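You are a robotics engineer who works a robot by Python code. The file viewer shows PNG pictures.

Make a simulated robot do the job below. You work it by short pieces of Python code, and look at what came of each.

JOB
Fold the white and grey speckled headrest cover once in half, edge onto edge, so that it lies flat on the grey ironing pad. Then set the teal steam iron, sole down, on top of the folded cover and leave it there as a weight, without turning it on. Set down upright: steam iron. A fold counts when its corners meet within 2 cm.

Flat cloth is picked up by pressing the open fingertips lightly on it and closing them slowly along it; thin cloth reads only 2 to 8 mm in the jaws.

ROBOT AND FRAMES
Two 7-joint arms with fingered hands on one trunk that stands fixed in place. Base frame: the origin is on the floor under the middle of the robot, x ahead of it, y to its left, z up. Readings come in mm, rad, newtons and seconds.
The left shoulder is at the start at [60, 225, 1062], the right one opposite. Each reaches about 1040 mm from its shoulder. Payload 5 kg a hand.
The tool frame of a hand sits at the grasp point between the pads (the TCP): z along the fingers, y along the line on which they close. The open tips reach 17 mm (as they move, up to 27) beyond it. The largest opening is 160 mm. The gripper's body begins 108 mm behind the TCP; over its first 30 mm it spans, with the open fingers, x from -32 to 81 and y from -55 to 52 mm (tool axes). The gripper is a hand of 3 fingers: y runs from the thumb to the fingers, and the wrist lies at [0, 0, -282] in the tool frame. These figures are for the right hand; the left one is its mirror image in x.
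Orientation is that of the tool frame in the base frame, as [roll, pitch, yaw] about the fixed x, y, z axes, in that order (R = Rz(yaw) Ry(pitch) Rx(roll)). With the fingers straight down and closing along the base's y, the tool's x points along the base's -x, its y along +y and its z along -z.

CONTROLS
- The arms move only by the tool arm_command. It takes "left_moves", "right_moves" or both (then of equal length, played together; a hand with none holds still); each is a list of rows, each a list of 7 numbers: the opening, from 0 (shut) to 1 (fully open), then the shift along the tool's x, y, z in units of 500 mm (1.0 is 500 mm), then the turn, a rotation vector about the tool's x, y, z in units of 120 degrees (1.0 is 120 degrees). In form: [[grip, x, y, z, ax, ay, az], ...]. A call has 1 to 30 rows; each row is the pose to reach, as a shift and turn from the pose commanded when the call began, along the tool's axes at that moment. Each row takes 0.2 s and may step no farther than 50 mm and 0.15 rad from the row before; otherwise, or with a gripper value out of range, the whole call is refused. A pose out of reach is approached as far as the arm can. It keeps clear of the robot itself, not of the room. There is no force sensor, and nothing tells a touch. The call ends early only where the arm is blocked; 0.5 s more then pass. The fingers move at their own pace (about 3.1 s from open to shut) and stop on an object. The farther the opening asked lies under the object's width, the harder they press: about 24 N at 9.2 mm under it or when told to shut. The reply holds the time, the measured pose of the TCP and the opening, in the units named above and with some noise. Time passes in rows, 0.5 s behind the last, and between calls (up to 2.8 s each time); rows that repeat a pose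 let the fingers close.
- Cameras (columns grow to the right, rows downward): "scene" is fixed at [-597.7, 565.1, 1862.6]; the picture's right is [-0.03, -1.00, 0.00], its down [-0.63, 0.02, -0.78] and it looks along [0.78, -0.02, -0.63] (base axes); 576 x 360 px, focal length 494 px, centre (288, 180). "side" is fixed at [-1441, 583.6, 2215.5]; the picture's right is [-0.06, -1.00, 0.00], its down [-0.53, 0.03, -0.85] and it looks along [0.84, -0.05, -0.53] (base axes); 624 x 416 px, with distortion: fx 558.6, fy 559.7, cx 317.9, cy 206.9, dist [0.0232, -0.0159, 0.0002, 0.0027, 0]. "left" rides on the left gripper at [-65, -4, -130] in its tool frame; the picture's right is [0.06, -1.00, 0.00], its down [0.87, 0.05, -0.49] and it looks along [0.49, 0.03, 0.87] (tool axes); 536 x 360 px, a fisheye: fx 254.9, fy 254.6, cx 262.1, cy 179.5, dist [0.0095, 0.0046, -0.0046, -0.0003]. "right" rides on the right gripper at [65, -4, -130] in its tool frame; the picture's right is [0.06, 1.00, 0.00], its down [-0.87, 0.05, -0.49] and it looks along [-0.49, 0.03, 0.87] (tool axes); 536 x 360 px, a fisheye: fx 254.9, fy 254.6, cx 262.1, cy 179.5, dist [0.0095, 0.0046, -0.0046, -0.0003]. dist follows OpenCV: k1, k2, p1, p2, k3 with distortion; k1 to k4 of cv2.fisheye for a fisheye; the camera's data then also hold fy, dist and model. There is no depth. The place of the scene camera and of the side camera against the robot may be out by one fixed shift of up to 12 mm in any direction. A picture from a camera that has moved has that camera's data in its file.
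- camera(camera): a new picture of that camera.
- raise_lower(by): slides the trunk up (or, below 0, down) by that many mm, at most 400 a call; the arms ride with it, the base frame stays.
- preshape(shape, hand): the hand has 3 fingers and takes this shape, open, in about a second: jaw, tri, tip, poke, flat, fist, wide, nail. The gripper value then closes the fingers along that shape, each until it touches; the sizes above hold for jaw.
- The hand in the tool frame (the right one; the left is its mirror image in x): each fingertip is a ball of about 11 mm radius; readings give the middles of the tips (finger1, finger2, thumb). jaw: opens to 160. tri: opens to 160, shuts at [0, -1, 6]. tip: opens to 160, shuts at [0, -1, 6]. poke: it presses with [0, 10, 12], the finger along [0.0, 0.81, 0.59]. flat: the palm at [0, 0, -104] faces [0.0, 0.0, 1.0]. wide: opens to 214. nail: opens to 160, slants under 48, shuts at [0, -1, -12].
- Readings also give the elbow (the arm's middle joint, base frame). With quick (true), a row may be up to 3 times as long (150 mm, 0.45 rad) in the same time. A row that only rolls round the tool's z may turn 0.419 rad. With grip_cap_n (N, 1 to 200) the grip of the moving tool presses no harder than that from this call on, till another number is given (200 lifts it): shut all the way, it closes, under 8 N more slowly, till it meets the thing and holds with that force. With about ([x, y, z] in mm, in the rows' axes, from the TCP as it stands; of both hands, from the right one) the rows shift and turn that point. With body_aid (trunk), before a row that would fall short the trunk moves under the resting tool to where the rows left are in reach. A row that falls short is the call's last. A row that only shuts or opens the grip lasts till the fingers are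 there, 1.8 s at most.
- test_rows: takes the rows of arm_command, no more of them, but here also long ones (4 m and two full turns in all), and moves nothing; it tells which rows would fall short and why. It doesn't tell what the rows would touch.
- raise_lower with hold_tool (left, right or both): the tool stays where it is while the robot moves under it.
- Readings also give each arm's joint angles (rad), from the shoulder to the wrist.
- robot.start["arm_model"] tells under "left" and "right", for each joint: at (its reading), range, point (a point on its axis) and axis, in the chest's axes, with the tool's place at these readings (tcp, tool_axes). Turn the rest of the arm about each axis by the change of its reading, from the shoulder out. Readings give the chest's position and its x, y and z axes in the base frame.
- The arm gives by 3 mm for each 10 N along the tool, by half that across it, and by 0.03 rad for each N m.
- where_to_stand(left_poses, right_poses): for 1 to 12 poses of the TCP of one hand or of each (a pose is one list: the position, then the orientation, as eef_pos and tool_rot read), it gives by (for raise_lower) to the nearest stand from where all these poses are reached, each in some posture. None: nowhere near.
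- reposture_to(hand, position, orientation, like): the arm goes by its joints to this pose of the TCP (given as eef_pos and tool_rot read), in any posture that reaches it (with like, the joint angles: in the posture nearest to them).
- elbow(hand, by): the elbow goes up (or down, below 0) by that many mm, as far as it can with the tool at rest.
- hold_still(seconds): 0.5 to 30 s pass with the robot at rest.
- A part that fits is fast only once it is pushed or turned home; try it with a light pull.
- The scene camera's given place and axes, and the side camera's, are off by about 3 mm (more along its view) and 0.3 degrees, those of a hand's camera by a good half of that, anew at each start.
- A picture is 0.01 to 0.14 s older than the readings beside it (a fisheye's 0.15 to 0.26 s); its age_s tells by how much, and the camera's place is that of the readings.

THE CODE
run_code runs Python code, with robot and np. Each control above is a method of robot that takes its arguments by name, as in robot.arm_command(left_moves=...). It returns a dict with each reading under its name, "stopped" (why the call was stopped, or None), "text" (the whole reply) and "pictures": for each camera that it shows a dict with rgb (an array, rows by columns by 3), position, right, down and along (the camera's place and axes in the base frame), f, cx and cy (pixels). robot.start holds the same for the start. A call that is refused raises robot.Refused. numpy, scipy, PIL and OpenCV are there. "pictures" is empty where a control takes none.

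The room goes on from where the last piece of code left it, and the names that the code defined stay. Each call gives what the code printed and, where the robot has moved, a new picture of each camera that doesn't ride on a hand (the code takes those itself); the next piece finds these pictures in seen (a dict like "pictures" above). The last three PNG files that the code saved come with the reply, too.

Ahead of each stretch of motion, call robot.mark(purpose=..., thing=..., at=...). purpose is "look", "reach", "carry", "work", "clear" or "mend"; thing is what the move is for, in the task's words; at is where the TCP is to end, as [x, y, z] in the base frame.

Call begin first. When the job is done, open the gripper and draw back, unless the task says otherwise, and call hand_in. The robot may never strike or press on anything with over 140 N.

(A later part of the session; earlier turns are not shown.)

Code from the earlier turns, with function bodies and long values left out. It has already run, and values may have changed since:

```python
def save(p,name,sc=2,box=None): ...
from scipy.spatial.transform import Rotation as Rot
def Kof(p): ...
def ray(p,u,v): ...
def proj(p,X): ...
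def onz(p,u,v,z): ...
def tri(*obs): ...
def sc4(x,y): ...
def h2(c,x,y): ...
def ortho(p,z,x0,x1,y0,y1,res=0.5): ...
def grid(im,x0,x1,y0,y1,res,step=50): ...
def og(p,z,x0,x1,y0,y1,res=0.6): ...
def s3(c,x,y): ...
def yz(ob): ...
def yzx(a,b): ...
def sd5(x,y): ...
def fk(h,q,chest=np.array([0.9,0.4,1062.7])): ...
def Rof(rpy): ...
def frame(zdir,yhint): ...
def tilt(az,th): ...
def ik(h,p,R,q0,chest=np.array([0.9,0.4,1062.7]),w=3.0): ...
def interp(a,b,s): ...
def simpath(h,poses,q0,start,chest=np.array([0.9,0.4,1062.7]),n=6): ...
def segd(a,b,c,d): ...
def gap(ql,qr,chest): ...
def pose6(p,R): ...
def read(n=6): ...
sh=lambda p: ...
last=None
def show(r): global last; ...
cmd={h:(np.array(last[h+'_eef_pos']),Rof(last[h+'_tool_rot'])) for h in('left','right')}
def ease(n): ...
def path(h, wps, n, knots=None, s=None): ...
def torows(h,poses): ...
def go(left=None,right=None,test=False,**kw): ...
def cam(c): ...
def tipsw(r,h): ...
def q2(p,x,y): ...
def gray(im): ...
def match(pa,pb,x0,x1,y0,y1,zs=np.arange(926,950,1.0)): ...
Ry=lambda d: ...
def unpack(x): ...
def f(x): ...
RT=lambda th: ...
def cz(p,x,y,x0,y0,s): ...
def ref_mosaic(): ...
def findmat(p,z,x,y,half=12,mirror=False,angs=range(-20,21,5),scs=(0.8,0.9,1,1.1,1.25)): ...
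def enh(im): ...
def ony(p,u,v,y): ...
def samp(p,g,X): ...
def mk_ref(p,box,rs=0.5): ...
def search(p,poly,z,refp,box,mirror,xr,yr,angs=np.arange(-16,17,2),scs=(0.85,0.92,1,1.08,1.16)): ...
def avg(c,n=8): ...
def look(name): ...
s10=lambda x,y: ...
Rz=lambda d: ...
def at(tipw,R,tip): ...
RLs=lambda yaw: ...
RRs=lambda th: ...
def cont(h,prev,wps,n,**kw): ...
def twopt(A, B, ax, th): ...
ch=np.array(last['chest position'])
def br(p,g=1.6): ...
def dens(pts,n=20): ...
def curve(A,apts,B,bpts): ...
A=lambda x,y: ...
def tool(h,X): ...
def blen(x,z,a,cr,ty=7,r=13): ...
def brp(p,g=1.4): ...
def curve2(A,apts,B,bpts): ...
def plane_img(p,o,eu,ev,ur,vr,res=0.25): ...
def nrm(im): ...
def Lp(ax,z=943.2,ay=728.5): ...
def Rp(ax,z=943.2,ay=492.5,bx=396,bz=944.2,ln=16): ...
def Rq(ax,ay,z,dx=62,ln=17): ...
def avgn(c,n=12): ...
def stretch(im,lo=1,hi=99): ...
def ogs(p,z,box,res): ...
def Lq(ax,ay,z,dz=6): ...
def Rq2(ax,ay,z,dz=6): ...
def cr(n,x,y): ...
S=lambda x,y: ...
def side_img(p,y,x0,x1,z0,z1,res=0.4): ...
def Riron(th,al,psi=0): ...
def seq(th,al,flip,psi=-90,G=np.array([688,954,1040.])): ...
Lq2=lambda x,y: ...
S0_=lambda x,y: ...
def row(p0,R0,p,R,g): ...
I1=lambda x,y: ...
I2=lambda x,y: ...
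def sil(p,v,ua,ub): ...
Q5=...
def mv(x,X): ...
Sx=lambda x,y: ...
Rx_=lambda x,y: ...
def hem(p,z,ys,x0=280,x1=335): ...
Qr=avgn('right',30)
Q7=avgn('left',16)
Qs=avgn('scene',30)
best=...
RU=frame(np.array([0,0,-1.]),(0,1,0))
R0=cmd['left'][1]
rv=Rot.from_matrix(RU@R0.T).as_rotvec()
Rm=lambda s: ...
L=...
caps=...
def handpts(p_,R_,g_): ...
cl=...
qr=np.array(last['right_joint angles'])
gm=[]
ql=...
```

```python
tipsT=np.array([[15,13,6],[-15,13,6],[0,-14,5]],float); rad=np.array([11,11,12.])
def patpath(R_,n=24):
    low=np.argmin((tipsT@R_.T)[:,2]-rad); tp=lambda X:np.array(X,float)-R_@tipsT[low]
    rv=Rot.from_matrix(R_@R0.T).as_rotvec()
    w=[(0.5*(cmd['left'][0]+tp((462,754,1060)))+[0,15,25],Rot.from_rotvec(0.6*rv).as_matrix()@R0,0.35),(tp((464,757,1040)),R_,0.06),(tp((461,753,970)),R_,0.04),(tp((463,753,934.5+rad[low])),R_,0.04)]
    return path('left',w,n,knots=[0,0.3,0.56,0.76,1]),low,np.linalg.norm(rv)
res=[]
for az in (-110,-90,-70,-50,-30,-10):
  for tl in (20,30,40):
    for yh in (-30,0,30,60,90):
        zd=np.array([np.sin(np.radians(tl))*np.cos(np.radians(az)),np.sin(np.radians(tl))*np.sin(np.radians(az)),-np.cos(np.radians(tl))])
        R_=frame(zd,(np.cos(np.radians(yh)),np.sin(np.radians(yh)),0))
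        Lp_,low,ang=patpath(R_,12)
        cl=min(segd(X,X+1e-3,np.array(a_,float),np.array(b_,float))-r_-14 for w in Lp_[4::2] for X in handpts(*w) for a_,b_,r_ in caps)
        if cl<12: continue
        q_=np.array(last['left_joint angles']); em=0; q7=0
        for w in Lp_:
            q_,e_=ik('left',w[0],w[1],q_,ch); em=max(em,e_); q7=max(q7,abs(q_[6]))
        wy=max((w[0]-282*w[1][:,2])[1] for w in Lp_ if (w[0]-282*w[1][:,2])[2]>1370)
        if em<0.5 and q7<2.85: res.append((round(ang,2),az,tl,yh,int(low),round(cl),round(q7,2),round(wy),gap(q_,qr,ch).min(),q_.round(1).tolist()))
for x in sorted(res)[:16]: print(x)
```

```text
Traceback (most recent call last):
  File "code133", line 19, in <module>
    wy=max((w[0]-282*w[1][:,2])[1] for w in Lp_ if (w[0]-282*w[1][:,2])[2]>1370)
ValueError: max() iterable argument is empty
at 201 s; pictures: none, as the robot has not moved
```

```python
res=[]
for az in (-110,-90,-70,-50,-30,-10):
  for tl in (20,30,40):
    for yh in (-30,0,30,60,90):
        zd=np.array([np.sin(np.radians(tl))*np.cos(np.radians(az)),np.sin(np.radians(tl))*np.sin(np.radians(az)),-np.cos(np.radians(tl))])
        R_=frame(zd,(np.cos(np.radians(yh)),np.sin(np.radians(yh)),0))
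        Lp_,low,ang=patpath(R_,12)
        cl=min(segd(X,X+1e-3,np.array(a_,float),np.array(b_,float))-r_-14 for w in Lp_[4::2] for X in handpts(*w) for a_,b_,r_ in caps)
        if cl<8: continue
        q_=np.array(last['left_joint angles']); em=0; q7=0
        for w in Lp_:
            q_,e_=ik('left',w[0],w[1],q_,ch); em=max(em,e_); q7=max(q7,abs(q_[6]))
        wy=max([0]+[(w[0]-282*w[1][:,2])[1] for w in Lp_ if (w[0]-282*w[1][:,2])[2]>1370])
        if em<0.5 and q7<2.9: res.append((round(float(ang),2),az,tl,yh,int(low),round(cl),round(float(q7),2),round(wy),float(gap(q_,qr,ch).min()),q_.round(1).tolist()))
for x in sorted(res)[:20]: print(x)
```

```text
(0.41, -30, 40, -30, 2, 24, 1.83, 0, 328.0, [1.4, 0.7, 0.5, 1.2, -2.6, -1.2, 1.6])
(0.45, -50, 40, -30, 2, 31, 2.33, 785, 313.0, [1.3, 0.9, 0.5, 0.8, -2.5, -1.7, 2.1])
(0.51, -30, 30, 0, 2, 9, 2.51, 781, 319.0, [1.3, 0.7, 0.4, 1.2, -2.7, -1.2, 2.4])
(0.54, -30, 30, -30, 2, 26, 1.96, 787, 322.0, [1.4, 0.7, 0.5, 1.2, -2.8, -1.1, 1.8])
(0.56, -50, 30, -30, 2, 33, 2.27, 807, 311.0, [1.3, 0.8, 0.4, 0.9, -2.7, -1.6, 2.1])
(0.59, -10, 40, -30, 2, 16, 1.68, 750, 334.0, [1.5, 0.6, 0.6, 1.5, -2.6, -0.7, 1.2])
(0.62, -50, 40, 0, 2, 16, 2.88, 780, 309.0, [1.3, 0.9, 0.4, 0.7, -2.4, -1.8, 2.7])
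(0.63, -10, 20, 0, 2, 9, 2.5, 764, 307.0, [1.1, 0.6, 0.2, 1.4, -2.9, -0.9, 2.3])
(0.63, -10, 30, -30, 2, 8, 1.72, 762, 327.0, [1.4, 0.6, 0.5, 1.5, -2.8, -0.8, 1.6])
(0.64, -50, 30, 0, 2, 19, 2.79, 801, 307.0, [1.2, 0.8, 0.4, 0.9, -2.7, -1.6, 2.6])
(0.65, -30, 20, 0, 2, 14, 2.63, 788, 308.0, [1.2, 0.7, 0.3, 1.2, -2.9, -1.2, 2.5])
(0.69, -30, 20, -30, 2, 25, 2.11, 791, 309.0, [1.2, 0.6, 0.3, 1.2, -2.9, -1.1, 1.9])
(0.7, -50, 20, -30, 2, 34, 2.27, 811, 304.0, [1.2, 0.7, 0.4, 1.0, -2.9, -1.4, 2.1])
(0.71, -50, 20, 0, 2, 21, 2.78, 807, 303.0, [1.2, 0.8, 0.4, 1.0, -2.9, -1.4, 2.7])
(0.77, -70, 20, -30, 2, 34, 2.47, 825, 294.0, [1.1, 0.9, 0.4, 0.8, -2.9, -1.7, 2.3])
(0.99, -110, 20, -30, 0, 8, 2.76, 829, 275.0, [1.0, 1.0, 0.4, 0.6, -2.8, -2.1, 2.5])
at 201 s; pictures: none, as the robot has not moved
```

```python
az,tl,yh=-33,36,-30
zd=np.array([np.sin(np.radians(tl))*np.cos(np.radians(az)),np.sin(np.radians(tl))*np.sin(np.radians(az)),-np.cos(np.radians(tl))])
RPat=frame(zd,(np.cos(np.radians(yh)),np.sin(np.radians(yh)),0))
tp=lambda X:np.array(X,float)-RPat@tipsT[2]
rv=Rot.from_matrix(RPat@R0.T).as_rotvec()
w=[((415,715,1150.),Rot.from_rotvec(0.65*rv).as_matrix()@R0,0.35),(tp((462,759,1040)),RPat,0.06),(tp((459,754,972)),RPat,0.04),(tp((464,754,946.3)),RPat,0.04)]
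L=path('left',w,22,knots=[0,0.3,0.54,0.74,1])
caps2=caps+[((389,720,950),(389,758,941),8)]
def hp2(p_,R_,g_): return np.vstack([handpts(p_,R_,g_),p_+np.array([[0,-30,-20],[0,-40,-38],[0,-45,-85],[-40,0,-130],[-80,-4,-130]],float)@R_.T])
print(np.round([min(segd(X,X+1e-3,np.array(a_,float),np.array(b_,float))-r_-14 for X in hp2(*w_) for a_,b_,r_ in caps2) for w_ in L]))
print([(w_[0]-282*w_[1][:,2]).round().tolist() for w_ in L[2::3]])
L=cont('left',L,[(tp((464,756,975)),RPat,0.04),(tp((440,760,1070)),RPat,0.2)],8,knots=[0,0.35,1])
ok=go(L,None,test=True); print(ok)
```

```text
[90. 87. 81. 74. 66. 59. 54. 54. 60. 70. 75. 65. 47. 32. 26. 24. 23. 22.
 22. 23. 23. 23.]
[[142.0, 742.0, 1369.0], [200.0, 780.0, 1370.0], [279.0, 823.0, 1342.0], [330.0, 845.0, 1271.0], [328.0, 840.0, 1209.0], [330.0, 840.0, 1190.0], [332.0, 840.0, 1187.0]]
['every row is in reach']
True
at 201 s; pictures: scene, side
```

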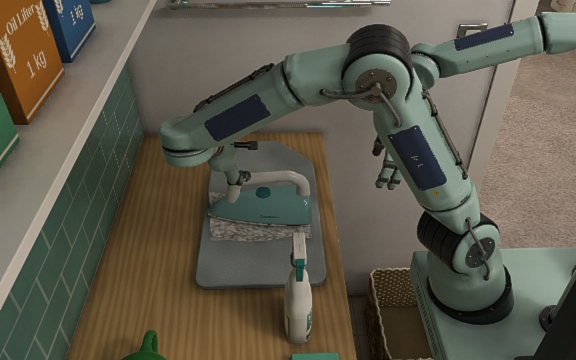

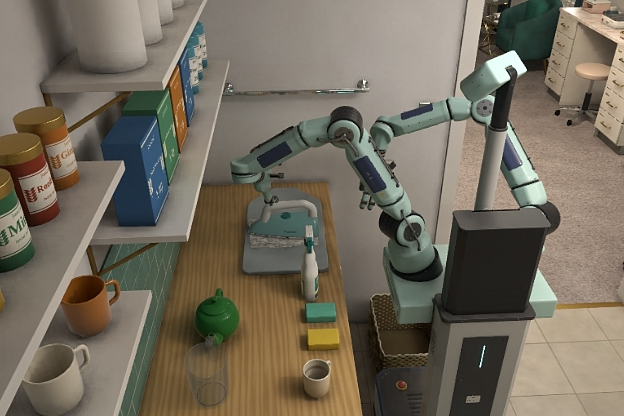

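```python
Lpress=L[:22]
robot.mark(purpose='work',thing='headrest cover',at=[float(x) for x in Lpress[-1][0].round()])
r=go(Lpress,None); print(tipsw(r,'left').round(1))
Q8=avgn('left',6); save(Q8,'l.png',2); Qr2=avgn('right',16)
save(np.hstack([stretch(Qr['rgb'][190:305,195:275]),stretch(Qr2['rgb'][190:305,195:275])]),'r.png',8)
```

```text
t 205.1 stopped None chest [0.8, 0.1, 1176.9]
left [470.0, 751.2, 960.4] [2.512, 0.037, 1.046] gap 6.9 tips [[-15.2, 13.8, 6.3], [15.2, 14.0, 5.9], [0.4, -15.3, 5.2]] 
    q [1.3, 0.707, 0.312, 1.171, -2.489, -1.267, 1.691] elbow [149.8, 581.6, 1346.9]
right [400.0, 299.8, 1085.1] [3.141, 0.214, -1.576] gap 109.7 tips [[14.5, 66.5, 7.0], [-14.9, 67.5, 7.0], [0.3, -67.5, 4.5]] 
    q [-0.705, 0.894, 0.428, 1.508, -0.805, 1.138, -2.126] elbow [303.2, -87.3, 1465.9]
["left joints allow a turn about the tool's z of: [4.887, -1.396]"]
   left meas-cmd [-1.5  1.   1.8] [-0.    -0.002 -0.001]
   right meas-cmd [ 0.  -0.2  0.1] [ 0.005  0.001 -0.005]
[[475.3 730.7 964. ]
 [490.5 757.  963.3]
 [461.9 755.8 947.2]]
at 205 s; pictures: scene, side, l.png, r.png
```

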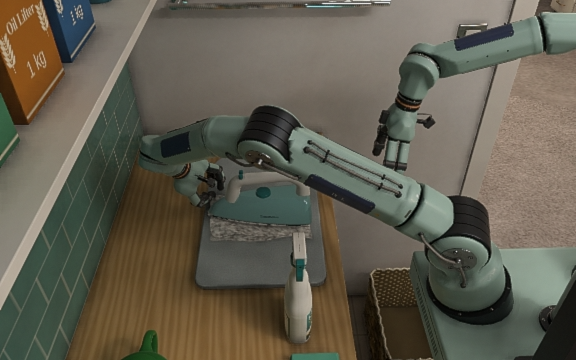

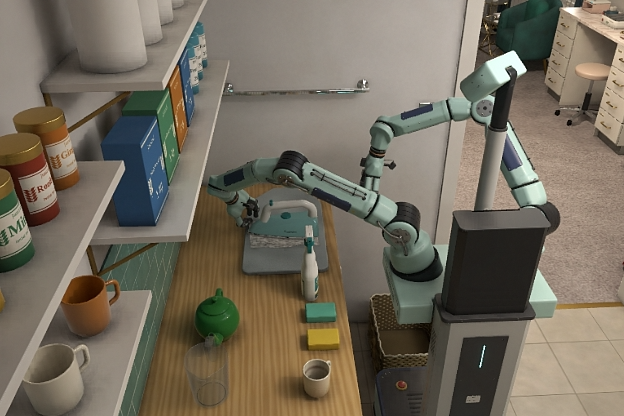

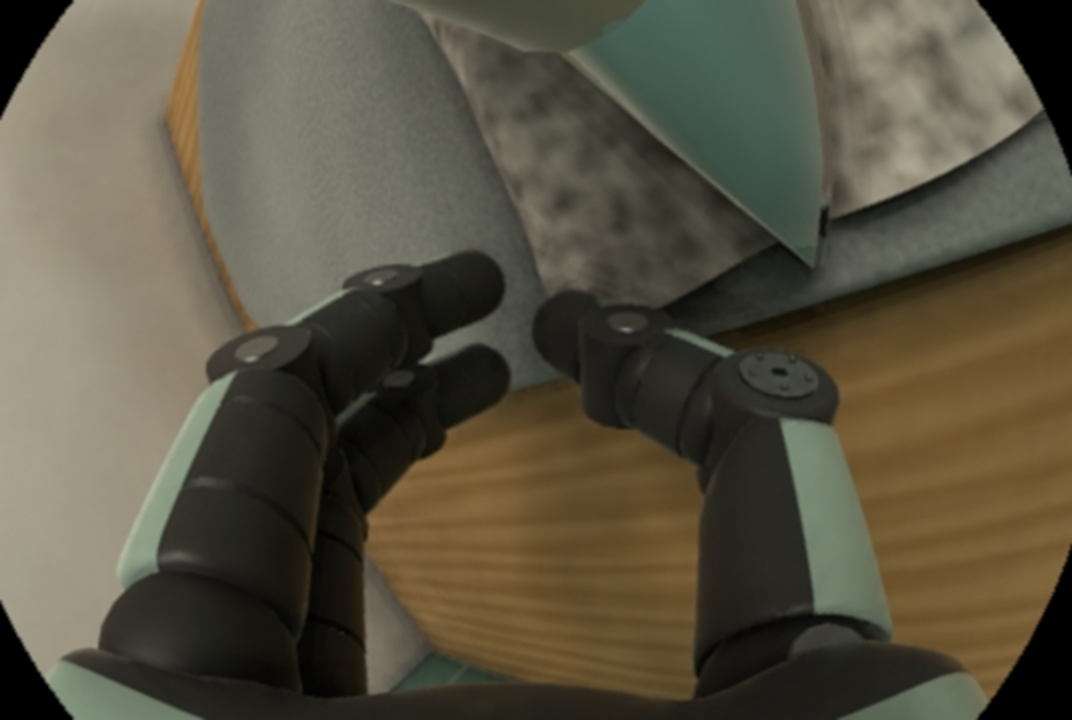

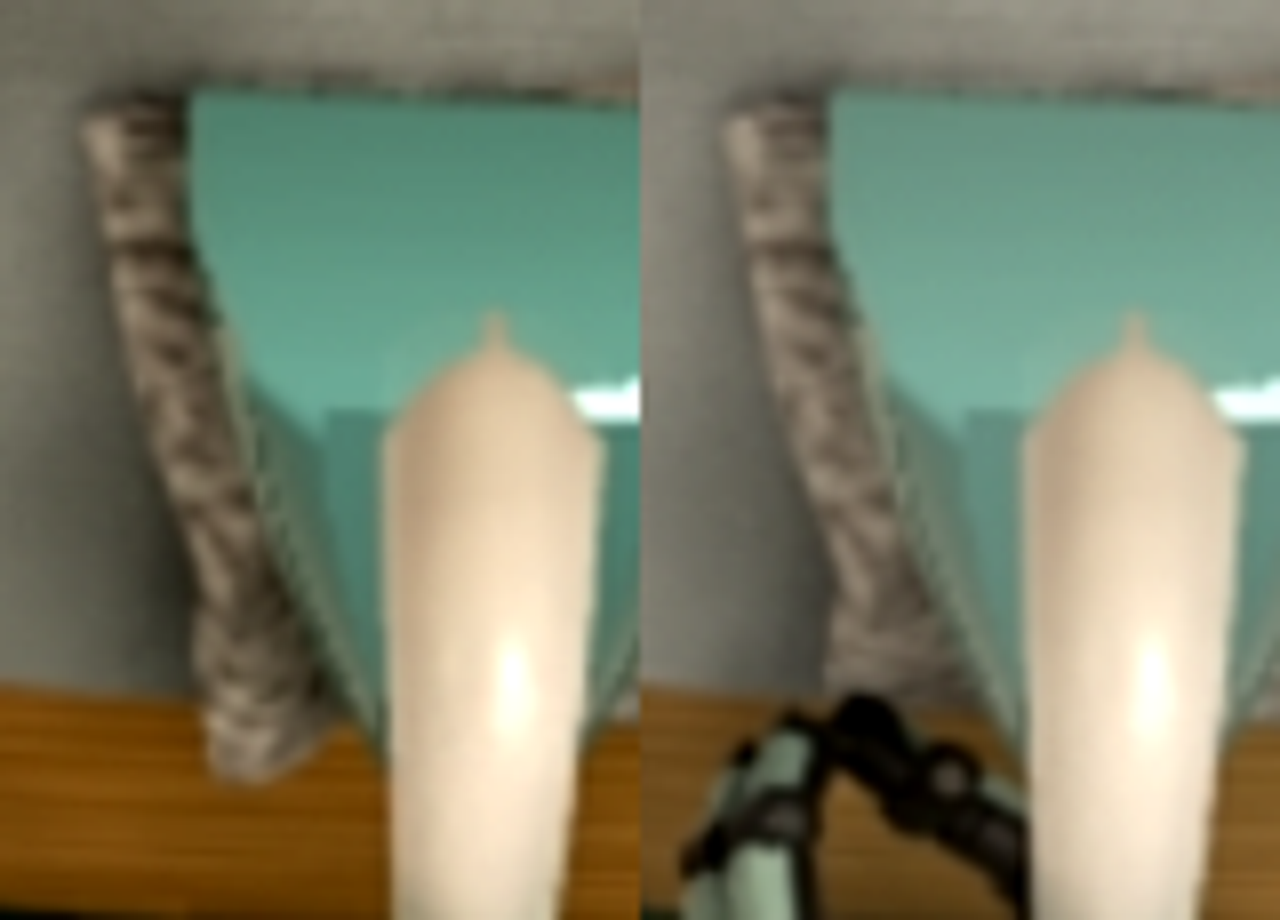

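```python
L=path('left',[(tp((465,755,972)),RPat,0.04),(tp((456,756,1060)),RPat,0.12),((405,720,1185.),Rot.from_rotvec(0.5*rv).as_matrix()@R0,0.65)],16,knots=[0,0.3,0.58,1])
print(np.round([min(segd(X,X+1e-3,np.array(a_,float),np.array(b_,float))-r_-14 for X in hp2(*w_) for a_,b_,r_ in caps2) for w_ in L]))
print([(w_[0]-282*w_[1][:,2]).round().tolist() for w_ in L[3::2]])
if go(L,None,test=True):
    robot.mark(purpose='clear',thing='headrest cover',at=[405,720,1185])
    r=go(L,None)
    Qr3=avgn('right',20); Q9=avgn('left',12); Qs2=avgn('scene',20); save(Q9,'l.png',2)
    save(np.hstack([stretch(Qr['rgb'][190:305,195:335]),stretch(Qr3['rgb'][190:305,195:335])]),'r.png',5)
    save(stretch(Qs2['rgb'][150:260,180:340],0.2,99.9),'a.png',8)
```

```text
[23. 23. 24. 26. 29. 33. 45. 62. 74. 76. 74. 72. 71. 72. 74. 74.]
[[333.0, 841.0, 1194.0], [333.0, 842.0, 1216.0], [328.0, 842.0, 1273.0], [314.0, 841.0, 1327.0], [275.0, 830.0, 1362.0], [240.0, 818.0, 1378.0], [227.0, 813.0, 1383.0]]
['every row is in reach']
t 208.9 stopped None chest [-0.5, 0.6, 1177.6]
left [405.3, 719.4, 1185.3] [2.351, 0.092, 1.176] gap 70.6 tips [[-14.5, 46.5, 6.8], [15.6, 46.1, 6.1], [-0.4, -48.3, 4.7]] 
    q [1.517, 0.314, 0.389, 1.319, -2.117, -1.597, 1.901] elbow [83.3, 499.3, 1471.2]
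right [400.1, 299.8, 1085.1] [3.141, 0.214, -1.576] gap 109.7 tips [[14.5, 66.5, 7.0], [-14.9, 67.5, 7.0], [0.3, -67.5, 4.5]] 
    q [-0.705, 0.894, 0.426, 1.51, -0.805, 1.134, -2.124] elbow [305.1, -85.7, 1466.2]
["left joints allow a turn about the tool's z of: [5.236, -1.047]"]
   left meas-cmd [ 0.3 -0.6  0.3] [ 0.001 -0.003 -0.006]
   right meas-cmd [ 0.1 -0.2  0.1] [ 0.005  0.001 -0.005]
at 209 s; pictures: scene, side, l.png, r.png, a.png
```

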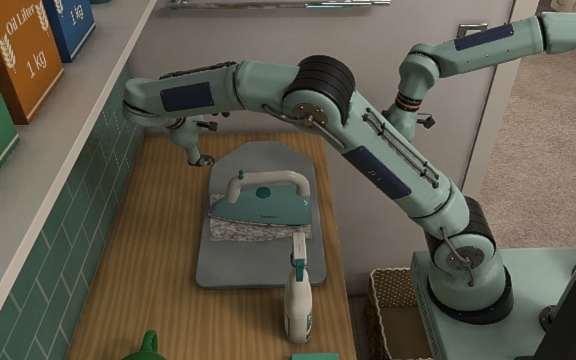

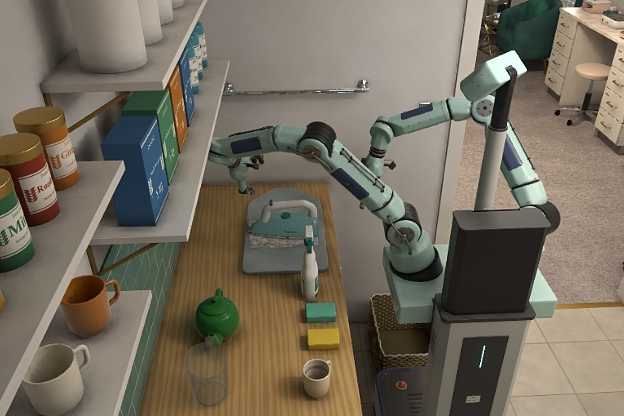

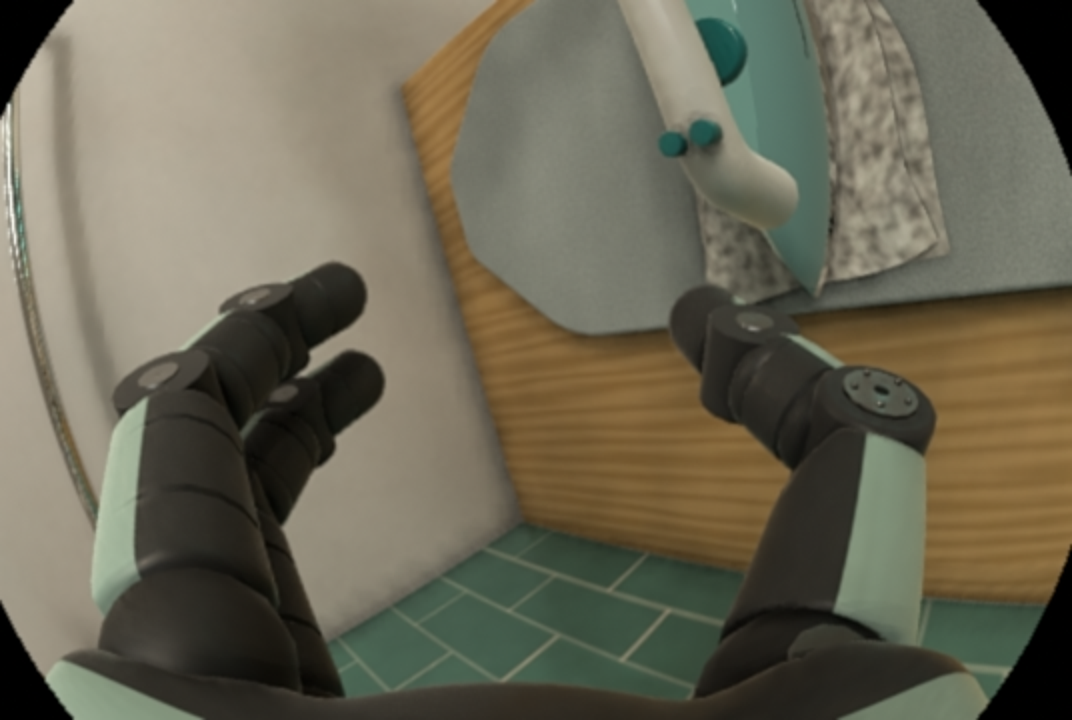

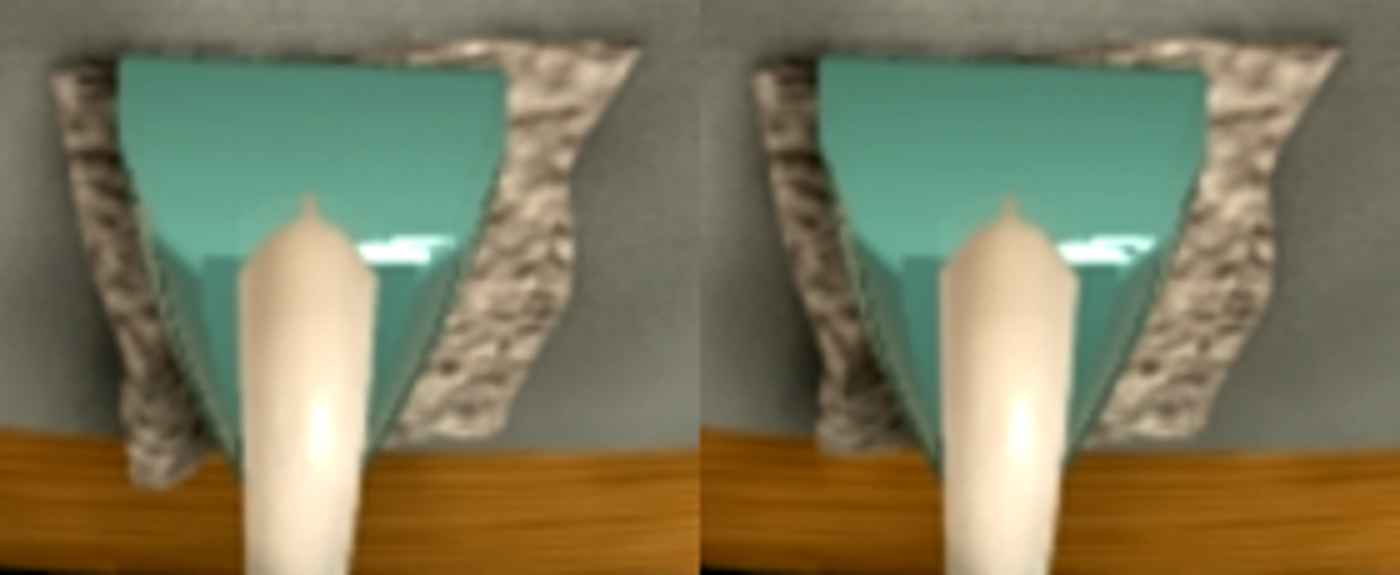

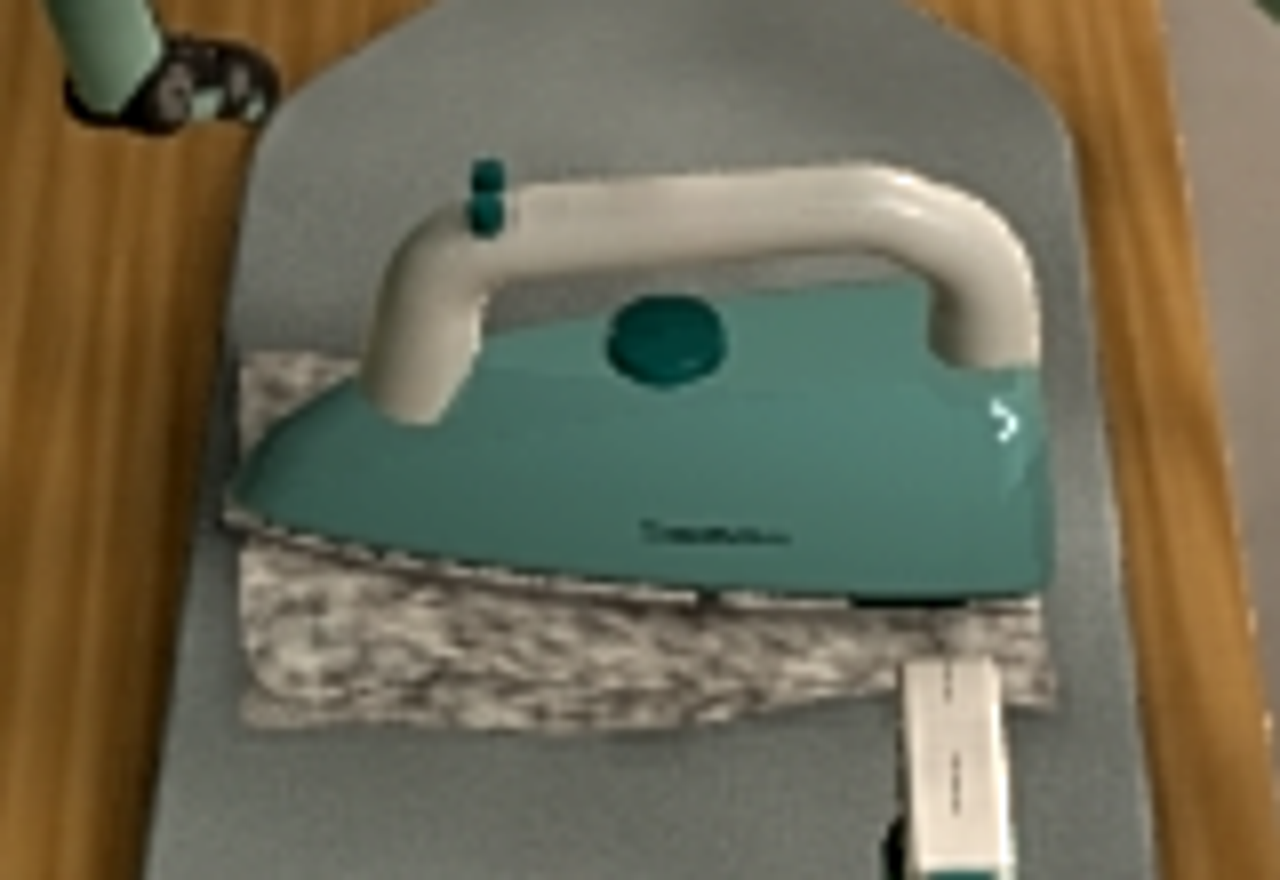

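```python
Q9=avgn('left',16)
save(ogs(Q9,934,(275,360,690,775),0.12),'l.png',1)
print('BL',onz(*q2(Q9,948,254),932.5).round(1),'NL',[onz(*q2(Q9,936,243),z).round(1).tolist() for z in(935,940)])
print('crease end z',ony(*cz(Qr3,150,456,195,190,5),757).round(1))
print('BR',onz(*cz(Qr3,825,335,270,180,18),932.5).round(1),'NR',onz(*cz(Qr3,965,350,270,180,18),935.5).round(1))
save(stretch(Qr3['rgb'][180:235,270:340]),'r.png',12)
```

```text
BL [298.6 747.1 932.5] NL [[305.3, 739.2, 935.0], [305.1, 738.7, 940.0]]
crease end z [461.9 757.  940.6]
BR [310.  476.4 932.5] NR [298.6 474.5 935.5]
at 209 s; pictures: l.png, r.png
```

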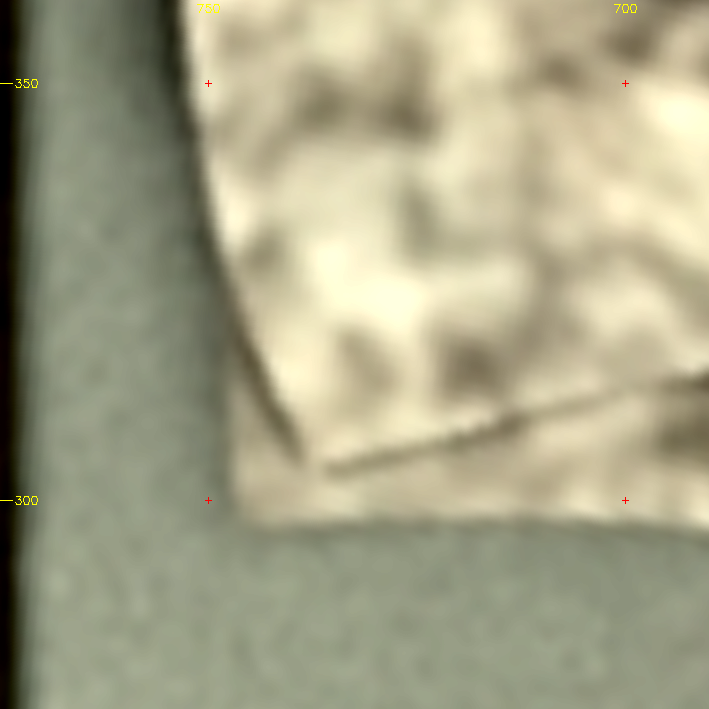

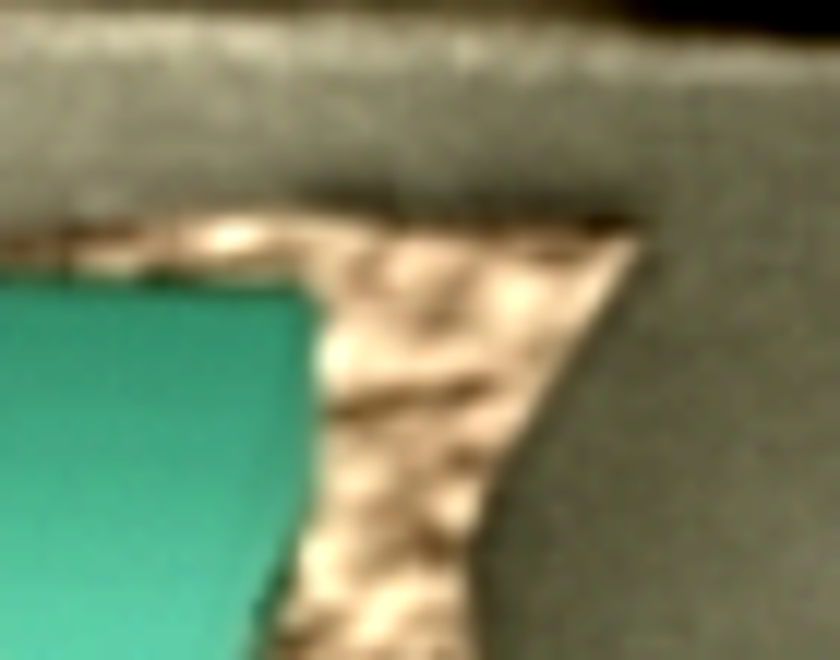

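Request:
hand_in()

```text
Handed in.
```

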